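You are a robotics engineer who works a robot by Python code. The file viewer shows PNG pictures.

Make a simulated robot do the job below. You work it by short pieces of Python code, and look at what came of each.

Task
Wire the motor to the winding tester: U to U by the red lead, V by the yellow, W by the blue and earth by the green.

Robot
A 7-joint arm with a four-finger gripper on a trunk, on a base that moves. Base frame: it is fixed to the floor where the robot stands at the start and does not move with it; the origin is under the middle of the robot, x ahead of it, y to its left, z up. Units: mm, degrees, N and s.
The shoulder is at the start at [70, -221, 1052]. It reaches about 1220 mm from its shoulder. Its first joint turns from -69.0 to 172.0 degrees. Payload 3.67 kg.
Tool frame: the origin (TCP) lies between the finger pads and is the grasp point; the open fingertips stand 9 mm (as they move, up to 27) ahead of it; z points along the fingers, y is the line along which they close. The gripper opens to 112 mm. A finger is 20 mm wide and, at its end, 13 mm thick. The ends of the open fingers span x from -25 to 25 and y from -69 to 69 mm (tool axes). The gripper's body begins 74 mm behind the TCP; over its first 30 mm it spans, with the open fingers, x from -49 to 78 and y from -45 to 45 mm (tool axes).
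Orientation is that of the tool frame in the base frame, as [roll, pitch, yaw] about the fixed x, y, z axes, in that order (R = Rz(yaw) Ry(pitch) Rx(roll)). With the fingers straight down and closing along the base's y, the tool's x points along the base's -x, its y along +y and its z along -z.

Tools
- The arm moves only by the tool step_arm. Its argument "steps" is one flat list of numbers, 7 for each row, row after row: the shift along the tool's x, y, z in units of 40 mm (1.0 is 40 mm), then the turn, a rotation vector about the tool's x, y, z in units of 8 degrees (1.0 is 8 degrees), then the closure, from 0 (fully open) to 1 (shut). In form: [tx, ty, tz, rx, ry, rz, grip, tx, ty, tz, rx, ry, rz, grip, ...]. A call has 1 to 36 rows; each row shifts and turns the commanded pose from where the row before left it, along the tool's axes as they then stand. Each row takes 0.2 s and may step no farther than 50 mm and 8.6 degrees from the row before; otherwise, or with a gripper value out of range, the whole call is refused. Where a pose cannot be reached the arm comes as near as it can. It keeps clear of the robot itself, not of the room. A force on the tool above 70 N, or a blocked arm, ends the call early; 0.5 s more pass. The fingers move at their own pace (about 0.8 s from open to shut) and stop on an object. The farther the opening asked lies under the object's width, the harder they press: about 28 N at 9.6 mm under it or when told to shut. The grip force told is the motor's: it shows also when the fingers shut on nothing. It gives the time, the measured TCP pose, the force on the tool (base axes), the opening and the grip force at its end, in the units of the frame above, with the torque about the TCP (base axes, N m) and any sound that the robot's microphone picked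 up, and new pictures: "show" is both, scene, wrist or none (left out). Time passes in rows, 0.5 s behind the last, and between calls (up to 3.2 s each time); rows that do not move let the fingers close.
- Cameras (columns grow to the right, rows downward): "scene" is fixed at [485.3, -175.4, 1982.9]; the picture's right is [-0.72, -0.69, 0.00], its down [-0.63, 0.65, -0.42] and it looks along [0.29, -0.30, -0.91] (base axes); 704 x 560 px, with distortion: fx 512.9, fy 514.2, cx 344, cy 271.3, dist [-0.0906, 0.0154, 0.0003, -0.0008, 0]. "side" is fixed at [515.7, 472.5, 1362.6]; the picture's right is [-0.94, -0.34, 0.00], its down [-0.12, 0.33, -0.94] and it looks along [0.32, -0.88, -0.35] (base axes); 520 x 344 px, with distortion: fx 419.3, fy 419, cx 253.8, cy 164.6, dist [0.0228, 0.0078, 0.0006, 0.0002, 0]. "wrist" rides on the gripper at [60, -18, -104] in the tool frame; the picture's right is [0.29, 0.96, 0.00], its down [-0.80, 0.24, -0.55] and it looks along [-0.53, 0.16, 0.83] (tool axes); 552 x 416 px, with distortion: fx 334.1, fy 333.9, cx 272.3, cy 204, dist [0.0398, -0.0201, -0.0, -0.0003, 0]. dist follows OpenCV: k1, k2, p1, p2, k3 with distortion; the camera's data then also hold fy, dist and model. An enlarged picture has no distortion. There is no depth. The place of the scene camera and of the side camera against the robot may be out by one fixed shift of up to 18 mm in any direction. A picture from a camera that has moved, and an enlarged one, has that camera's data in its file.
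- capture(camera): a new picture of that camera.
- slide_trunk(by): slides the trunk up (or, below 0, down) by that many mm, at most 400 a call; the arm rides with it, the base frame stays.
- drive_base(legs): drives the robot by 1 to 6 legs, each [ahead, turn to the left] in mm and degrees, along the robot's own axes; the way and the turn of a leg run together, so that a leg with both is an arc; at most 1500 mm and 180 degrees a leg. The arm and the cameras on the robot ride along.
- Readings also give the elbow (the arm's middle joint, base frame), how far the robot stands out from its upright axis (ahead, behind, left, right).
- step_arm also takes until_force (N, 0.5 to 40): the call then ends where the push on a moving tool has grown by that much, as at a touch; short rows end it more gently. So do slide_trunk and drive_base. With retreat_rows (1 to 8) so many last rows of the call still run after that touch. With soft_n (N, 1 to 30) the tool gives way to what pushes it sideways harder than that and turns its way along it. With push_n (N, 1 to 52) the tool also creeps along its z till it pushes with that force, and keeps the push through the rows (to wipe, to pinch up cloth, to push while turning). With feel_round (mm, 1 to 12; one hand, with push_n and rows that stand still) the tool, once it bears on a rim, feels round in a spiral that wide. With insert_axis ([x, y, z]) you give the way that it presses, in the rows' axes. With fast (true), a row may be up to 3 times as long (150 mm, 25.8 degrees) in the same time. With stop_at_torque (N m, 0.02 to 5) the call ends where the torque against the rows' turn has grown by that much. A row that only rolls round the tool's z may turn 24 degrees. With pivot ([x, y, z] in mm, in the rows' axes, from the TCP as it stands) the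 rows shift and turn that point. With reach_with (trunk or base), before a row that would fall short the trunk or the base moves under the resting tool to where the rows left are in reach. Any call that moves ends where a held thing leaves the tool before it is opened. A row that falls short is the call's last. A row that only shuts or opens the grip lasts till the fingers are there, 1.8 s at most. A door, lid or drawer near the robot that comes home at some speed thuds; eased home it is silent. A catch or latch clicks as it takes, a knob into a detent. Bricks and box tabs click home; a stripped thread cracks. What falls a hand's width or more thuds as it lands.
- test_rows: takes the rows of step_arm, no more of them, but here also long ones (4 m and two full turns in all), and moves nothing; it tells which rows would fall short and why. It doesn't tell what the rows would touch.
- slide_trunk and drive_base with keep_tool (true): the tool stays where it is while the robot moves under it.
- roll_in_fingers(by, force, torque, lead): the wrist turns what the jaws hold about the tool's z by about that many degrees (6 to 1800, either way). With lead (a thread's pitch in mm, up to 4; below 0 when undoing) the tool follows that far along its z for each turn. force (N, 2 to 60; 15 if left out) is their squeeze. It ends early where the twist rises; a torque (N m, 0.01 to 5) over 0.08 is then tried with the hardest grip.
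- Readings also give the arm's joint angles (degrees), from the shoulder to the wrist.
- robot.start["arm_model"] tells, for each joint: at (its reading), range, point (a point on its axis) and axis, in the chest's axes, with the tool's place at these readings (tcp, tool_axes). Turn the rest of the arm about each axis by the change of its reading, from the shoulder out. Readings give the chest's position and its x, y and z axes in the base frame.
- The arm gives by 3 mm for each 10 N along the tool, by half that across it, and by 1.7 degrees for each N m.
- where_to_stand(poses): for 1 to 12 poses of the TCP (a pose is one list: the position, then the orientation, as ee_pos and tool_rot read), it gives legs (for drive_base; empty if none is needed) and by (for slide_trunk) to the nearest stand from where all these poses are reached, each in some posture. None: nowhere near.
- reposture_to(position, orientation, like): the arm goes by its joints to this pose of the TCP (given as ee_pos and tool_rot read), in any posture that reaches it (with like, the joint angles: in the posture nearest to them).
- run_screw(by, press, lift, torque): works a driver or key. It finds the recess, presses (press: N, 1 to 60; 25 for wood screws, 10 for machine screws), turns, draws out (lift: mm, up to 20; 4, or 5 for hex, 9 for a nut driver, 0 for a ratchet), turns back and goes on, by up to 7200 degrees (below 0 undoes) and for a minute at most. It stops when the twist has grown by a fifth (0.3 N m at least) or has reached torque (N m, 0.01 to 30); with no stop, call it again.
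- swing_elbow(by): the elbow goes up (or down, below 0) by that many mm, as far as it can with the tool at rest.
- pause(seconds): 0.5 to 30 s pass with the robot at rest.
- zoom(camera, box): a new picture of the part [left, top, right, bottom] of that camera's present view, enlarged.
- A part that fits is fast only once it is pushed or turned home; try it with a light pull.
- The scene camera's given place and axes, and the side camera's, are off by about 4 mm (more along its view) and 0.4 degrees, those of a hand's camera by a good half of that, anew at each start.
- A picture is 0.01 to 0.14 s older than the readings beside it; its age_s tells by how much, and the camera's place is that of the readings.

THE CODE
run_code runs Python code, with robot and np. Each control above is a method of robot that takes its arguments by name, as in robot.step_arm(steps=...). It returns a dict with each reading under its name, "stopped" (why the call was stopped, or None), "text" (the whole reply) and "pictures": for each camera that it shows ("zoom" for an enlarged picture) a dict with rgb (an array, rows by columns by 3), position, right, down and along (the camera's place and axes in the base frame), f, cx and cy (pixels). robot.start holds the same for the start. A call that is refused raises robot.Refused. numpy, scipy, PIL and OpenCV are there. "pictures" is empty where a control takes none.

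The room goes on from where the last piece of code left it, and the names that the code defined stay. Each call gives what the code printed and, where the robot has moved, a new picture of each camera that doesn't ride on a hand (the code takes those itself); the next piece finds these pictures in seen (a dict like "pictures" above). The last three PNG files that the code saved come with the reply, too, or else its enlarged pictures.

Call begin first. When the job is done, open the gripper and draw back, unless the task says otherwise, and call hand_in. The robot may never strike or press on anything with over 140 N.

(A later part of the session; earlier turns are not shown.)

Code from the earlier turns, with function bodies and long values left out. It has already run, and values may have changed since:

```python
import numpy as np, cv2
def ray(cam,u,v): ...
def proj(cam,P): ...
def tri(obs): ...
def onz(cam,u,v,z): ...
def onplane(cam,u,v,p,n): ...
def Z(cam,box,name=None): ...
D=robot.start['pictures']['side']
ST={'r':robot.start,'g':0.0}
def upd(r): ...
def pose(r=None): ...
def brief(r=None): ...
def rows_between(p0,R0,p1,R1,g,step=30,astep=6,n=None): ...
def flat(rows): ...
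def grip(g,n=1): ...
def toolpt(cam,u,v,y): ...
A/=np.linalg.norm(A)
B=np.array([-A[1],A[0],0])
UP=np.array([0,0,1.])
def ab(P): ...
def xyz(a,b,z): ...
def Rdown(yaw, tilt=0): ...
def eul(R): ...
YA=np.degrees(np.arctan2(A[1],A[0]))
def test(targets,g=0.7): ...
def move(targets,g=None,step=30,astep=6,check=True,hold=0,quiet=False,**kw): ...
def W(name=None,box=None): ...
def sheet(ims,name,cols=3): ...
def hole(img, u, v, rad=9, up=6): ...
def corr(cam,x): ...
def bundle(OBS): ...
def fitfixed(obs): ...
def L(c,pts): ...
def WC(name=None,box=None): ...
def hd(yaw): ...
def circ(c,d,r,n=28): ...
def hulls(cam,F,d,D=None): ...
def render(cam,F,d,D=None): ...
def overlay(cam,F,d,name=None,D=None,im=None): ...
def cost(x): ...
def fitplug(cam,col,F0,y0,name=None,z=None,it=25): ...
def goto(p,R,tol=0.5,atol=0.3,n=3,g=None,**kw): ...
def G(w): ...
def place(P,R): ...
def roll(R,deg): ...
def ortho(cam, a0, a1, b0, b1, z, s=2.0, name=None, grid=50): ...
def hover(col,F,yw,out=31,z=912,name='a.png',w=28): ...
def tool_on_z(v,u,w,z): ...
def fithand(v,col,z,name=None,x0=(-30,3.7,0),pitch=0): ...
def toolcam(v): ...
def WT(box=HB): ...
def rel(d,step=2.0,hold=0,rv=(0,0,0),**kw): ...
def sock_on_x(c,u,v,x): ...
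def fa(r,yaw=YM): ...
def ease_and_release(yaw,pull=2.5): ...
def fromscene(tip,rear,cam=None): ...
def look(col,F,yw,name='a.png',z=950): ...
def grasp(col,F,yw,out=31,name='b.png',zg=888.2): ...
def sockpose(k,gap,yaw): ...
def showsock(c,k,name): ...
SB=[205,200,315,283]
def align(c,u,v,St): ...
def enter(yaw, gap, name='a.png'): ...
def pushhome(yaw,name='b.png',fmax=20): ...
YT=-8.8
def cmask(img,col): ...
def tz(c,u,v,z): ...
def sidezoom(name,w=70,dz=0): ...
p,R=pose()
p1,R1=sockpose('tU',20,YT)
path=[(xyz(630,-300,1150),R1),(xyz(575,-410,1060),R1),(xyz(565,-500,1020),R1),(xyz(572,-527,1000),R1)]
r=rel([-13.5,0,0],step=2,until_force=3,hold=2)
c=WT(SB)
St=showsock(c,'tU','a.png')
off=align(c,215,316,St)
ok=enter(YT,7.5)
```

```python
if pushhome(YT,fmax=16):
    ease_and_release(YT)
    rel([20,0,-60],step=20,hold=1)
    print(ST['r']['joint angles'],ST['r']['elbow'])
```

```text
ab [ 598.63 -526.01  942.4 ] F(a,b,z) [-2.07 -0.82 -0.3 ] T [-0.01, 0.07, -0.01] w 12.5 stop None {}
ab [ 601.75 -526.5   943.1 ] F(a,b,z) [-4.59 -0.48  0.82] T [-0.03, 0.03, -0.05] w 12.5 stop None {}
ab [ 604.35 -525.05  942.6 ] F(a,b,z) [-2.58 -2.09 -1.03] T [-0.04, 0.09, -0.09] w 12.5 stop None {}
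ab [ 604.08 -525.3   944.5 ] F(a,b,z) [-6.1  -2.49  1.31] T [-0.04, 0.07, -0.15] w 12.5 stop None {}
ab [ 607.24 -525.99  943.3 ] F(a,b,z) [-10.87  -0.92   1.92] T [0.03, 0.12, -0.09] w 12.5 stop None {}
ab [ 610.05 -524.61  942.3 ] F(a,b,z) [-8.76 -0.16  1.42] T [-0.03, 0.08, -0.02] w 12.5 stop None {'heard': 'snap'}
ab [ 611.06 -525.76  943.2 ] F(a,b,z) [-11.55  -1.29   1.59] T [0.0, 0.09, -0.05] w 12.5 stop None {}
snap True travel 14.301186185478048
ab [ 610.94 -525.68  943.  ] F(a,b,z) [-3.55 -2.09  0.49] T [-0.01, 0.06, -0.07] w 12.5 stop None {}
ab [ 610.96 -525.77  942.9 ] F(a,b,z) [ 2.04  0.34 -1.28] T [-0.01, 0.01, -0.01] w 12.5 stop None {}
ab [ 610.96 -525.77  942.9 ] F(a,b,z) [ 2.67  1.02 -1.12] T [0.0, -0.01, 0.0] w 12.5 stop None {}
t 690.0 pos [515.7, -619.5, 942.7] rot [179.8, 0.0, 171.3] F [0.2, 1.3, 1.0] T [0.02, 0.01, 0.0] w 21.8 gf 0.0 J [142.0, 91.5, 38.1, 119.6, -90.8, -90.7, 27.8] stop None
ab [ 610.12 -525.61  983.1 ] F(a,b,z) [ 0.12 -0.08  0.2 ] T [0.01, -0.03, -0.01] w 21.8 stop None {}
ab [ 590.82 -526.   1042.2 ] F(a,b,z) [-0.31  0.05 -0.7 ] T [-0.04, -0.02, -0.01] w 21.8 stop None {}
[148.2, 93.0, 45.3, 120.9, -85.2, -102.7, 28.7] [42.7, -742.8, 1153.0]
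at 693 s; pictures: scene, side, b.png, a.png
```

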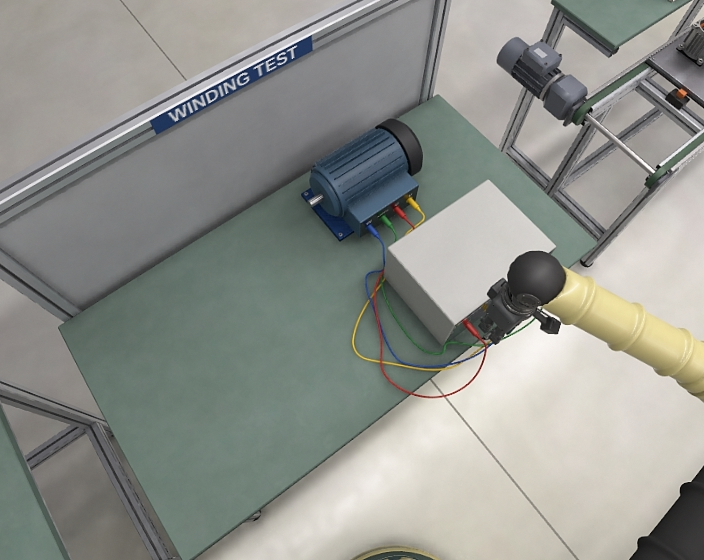

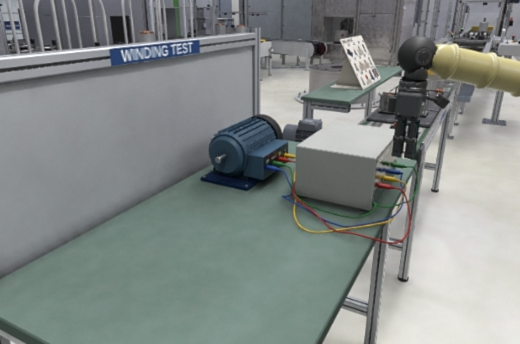

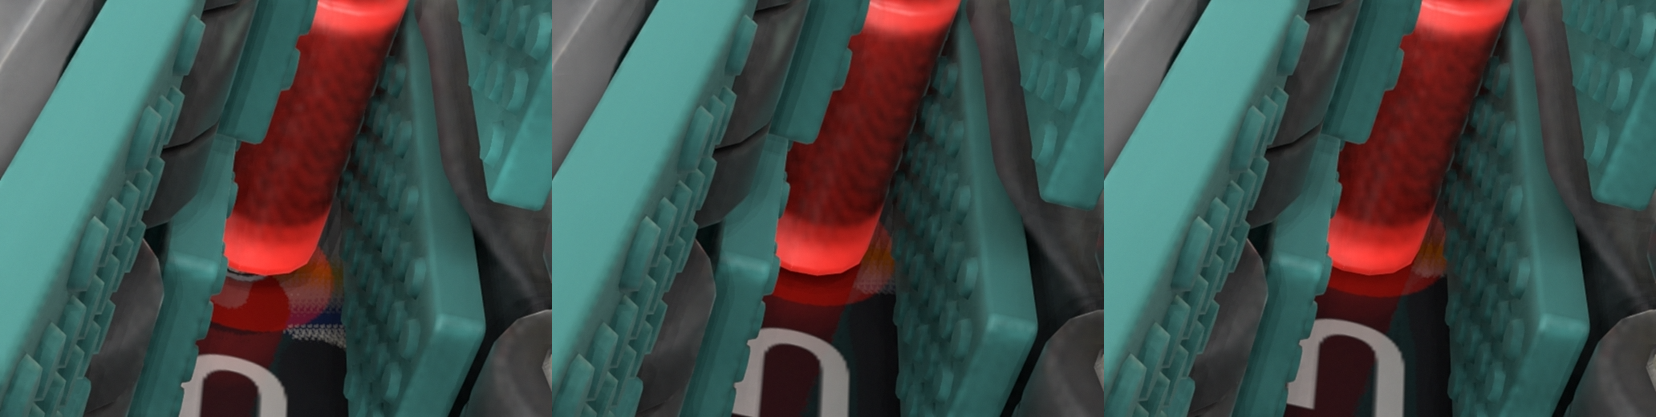

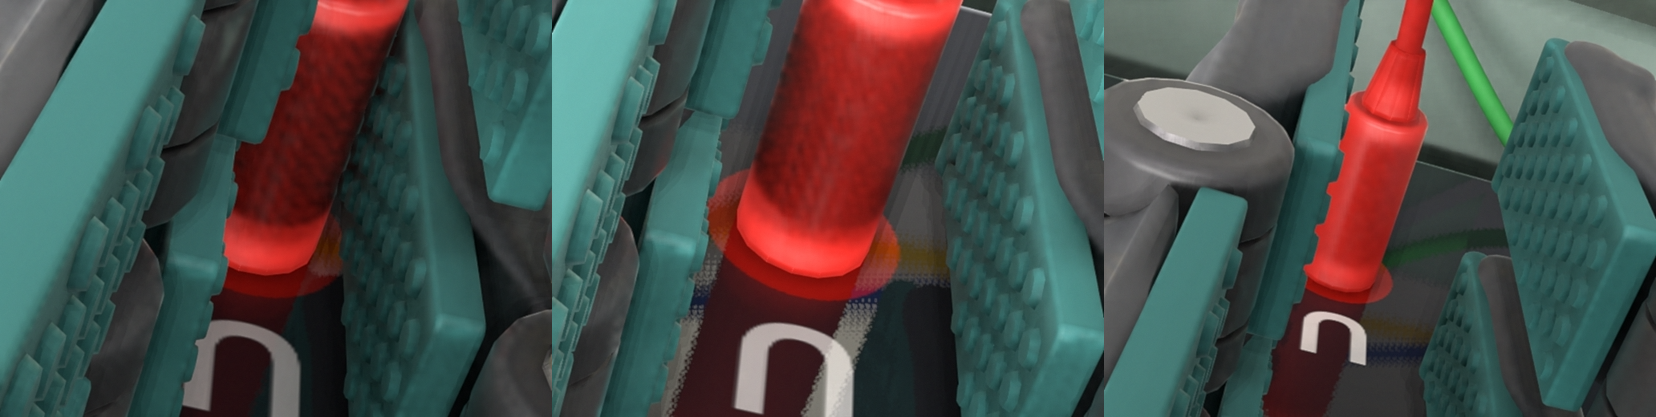

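```python
r=upd(robot.slide_trunk(by=150));brief()
r=upd(robot.reposture_to(position=[float(x) for x in xyz(640,-560,1240)],orientation=eul(Rdown(YA)),like=[160,5,-35,105,5,-60,-35]));brief()
r=upd(robot.slide_trunk(by=-110));brief()
grip(0,2)
move([(xyz(650,-610,1110),Rdown(YA,-10))],hold=2)
t1=WC('a.png',[120,20,420,246])
move([(xyz(800,-580,1130),Rdown(YA)),(xyz(945,-560,1085),Rdown(YA,-5))],hold=2)
t2=WC('b.png',[140,20,400,216])
```

```text
t 695.6 pos [495.1, -616.7, 1192.3] rot [179.8, 0.0, 171.3] F [1.0, -0.2, 0.1] T [0.01, -0.02, -0.04] w 21.8 gf 0.0 J [144.9, 92.6, 48.7, 120.8, -84.8, -102.7, 28.6] stop None
t 702.2 pos [538.4, -657.3, 1240.8] rot [180.0, -0.2, 170.5] F [0.2, 0.5, -0.1] T [0.03, 0.01, -0.03] w 21.8 gf 0.0 J [153.5, 5.4, -40.1, 111.0, 17.7, -46.5, -51.2] stop None
t 704.1 pos [537.5, -658.0, 1132.1] rot [180.0, -0.2, 170.5] F [0.8, 0.8, -0.3] T [0.0, 0.01, 0.02] w 21.8 gf 0.0 J [153.5, 5.4, -40.1, 111.1, 17.7, -46.5, -51.4] stop None
t 706.5 pos [539.7, -711.1, 1109.5] rot [179.6, -10.2, 170.4] F [-0.5, -0.5, -0.9] T [0.0, 0.0, -0.02] w 112.0 gf 0.0 J [144.9, 7.6, -42.8, 101.4, 14.1, -56.2, -50.0] stop None
   ab [ 649.66 -612.27 1109.5 ] err [-0.71 -2.18 -0.5 ] angerr [ 0.42  0.13 -0.17]
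t 710.0 pos [838.5, -706.9, 1085.7] rot [-179.7, -4.9, 170.4] F [0.0, 0.6, -0.8] T [-0.03, 0.01, -0.02] w 112.0 gf 0.1 J [123.6, 8.8, -32.4, 61.3, 20.8, -70.6, -34.8] stop None
   ab [ 943.67 -558.81 1085.7 ] err [-1.11  1.39  0.7 ] angerr [-0.31 -0.05 -0.07]
at 710 s; pictures: scene, side, a.png, b.png
```

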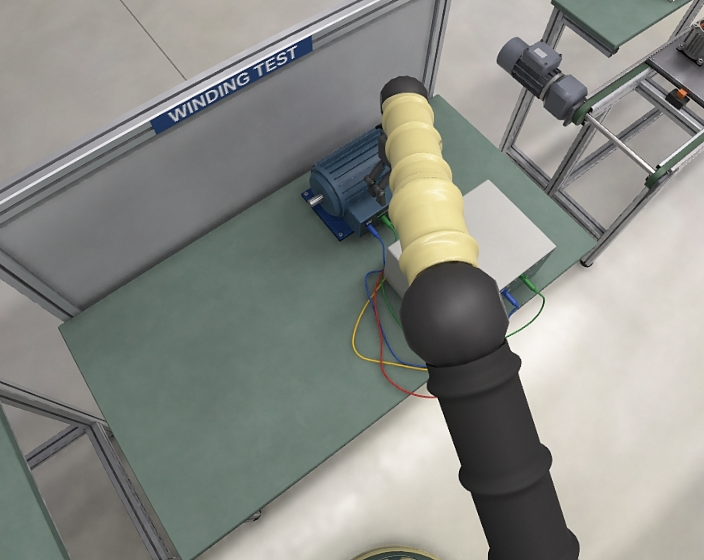

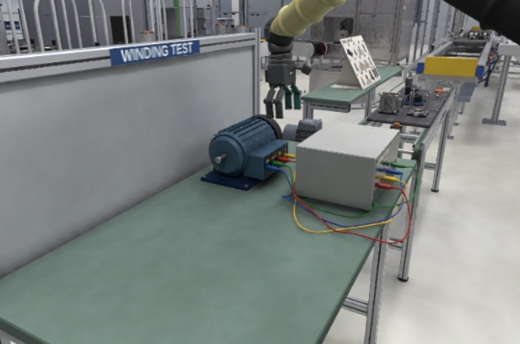

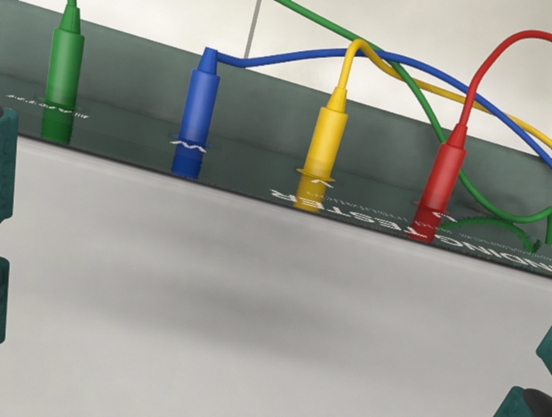

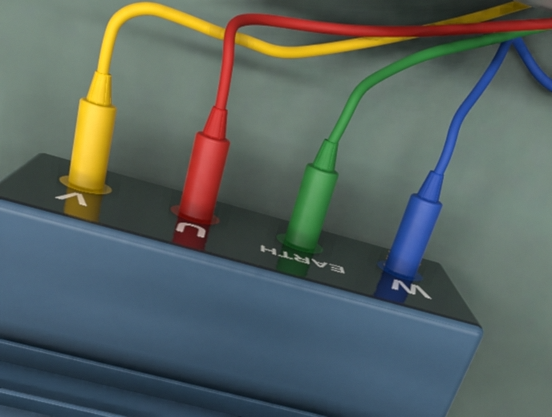

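```python
move([(xyz(900,-560,1180),Rdown(YA)),(xyz(700,-640,1230),Rdown(YA)),(xyz(520,-760,1240),Rdown(YA))],hold=2)
r=upd(robot.pause(seconds=5));brief();print(r.get('heard'))
e1=Z('scene',[290,110,570,410],'a.png');e2=Z('side',[190,100,440,265],'b.png')
now=robot.capture(camera='side')['pictures']['side']['rgb']
sheet([cv2.resize(D['rgb'][100:230,190:420],None,fx=3,fy=3),cv2.resize(now[100:230,190:420],None,fx=3,fy=3)],'c.png',2)
```

```text
t 715.3 pos [389.7, -837.5, 1239.2] rot [179.7, 0.0, 170.5] F [0.3, -0.5, -0.4] T [-0.01, 0.03, -0.01] w 112.0 gf 0.0 J [158.1, 14.1, -60.4, 96.7, 14.3, -61.3, -67.7] stop None
   ab [ 522.58 -761.7  1239.2 ] err [ 2.27 -2.1  -0.8 ] angerr [ 0.3  -0.05  0.  ]
t 720.3 pos [389.8, -837.5, 1239.3] rot [179.7, 0.0, 170.5] F [0.0, -0.3, -0.4] T [0.04, -0.01, -0.02] w 112.0 gf 0.0 J [158.1, 14.1, -60.4, 96.7, 14.3, -61.3, -67.7] stop None
None
at 720 s; pictures: scene, side, a.png, b.png, c.png
```

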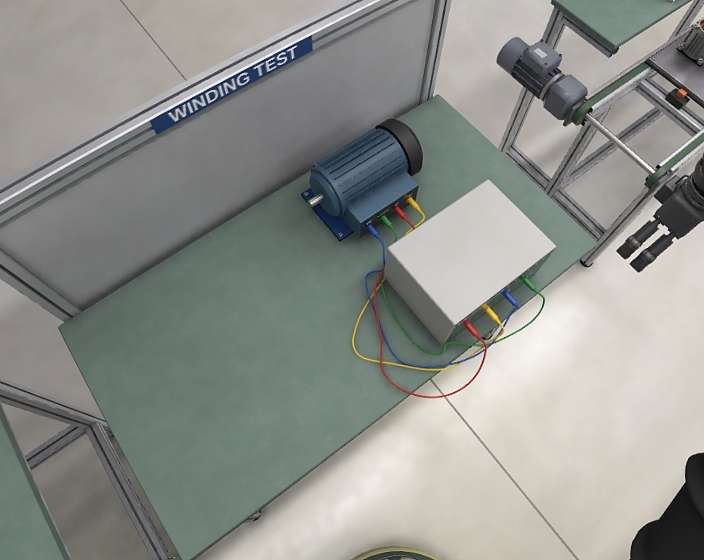

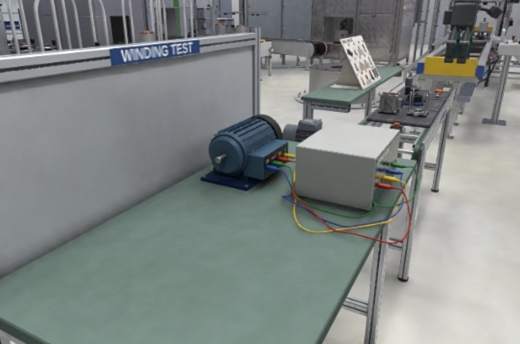

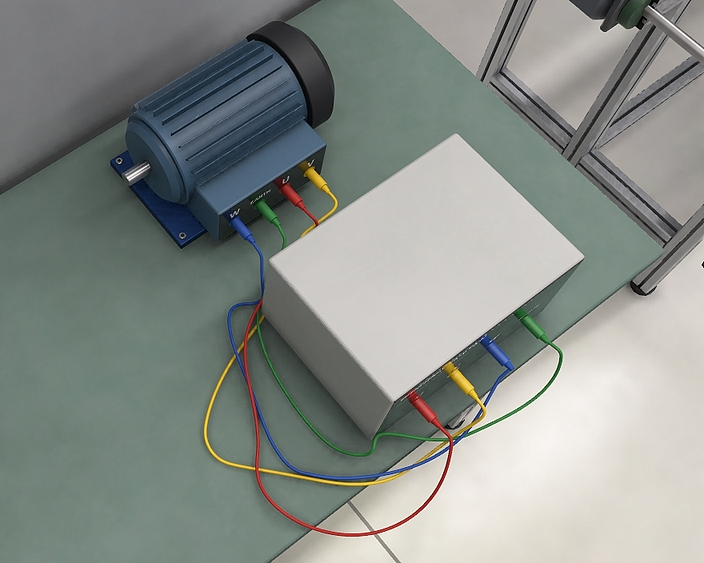

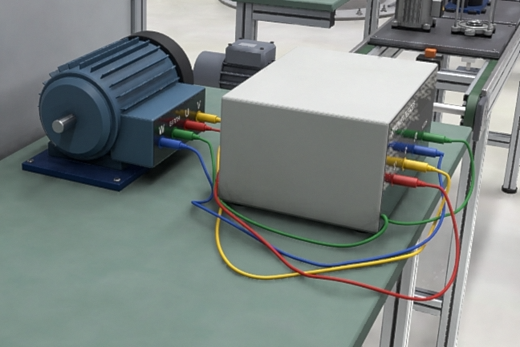

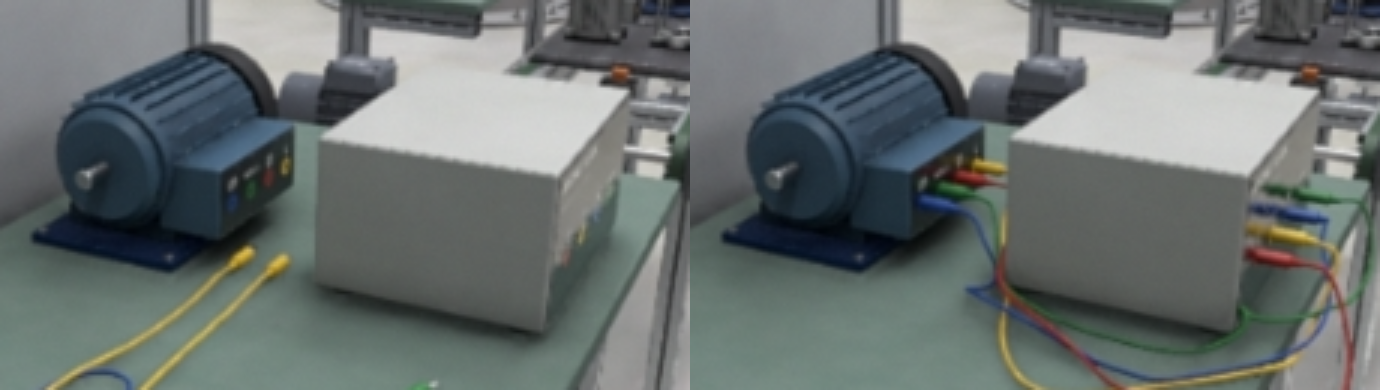

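Request:
hand_in()

```text
Handed in.
```

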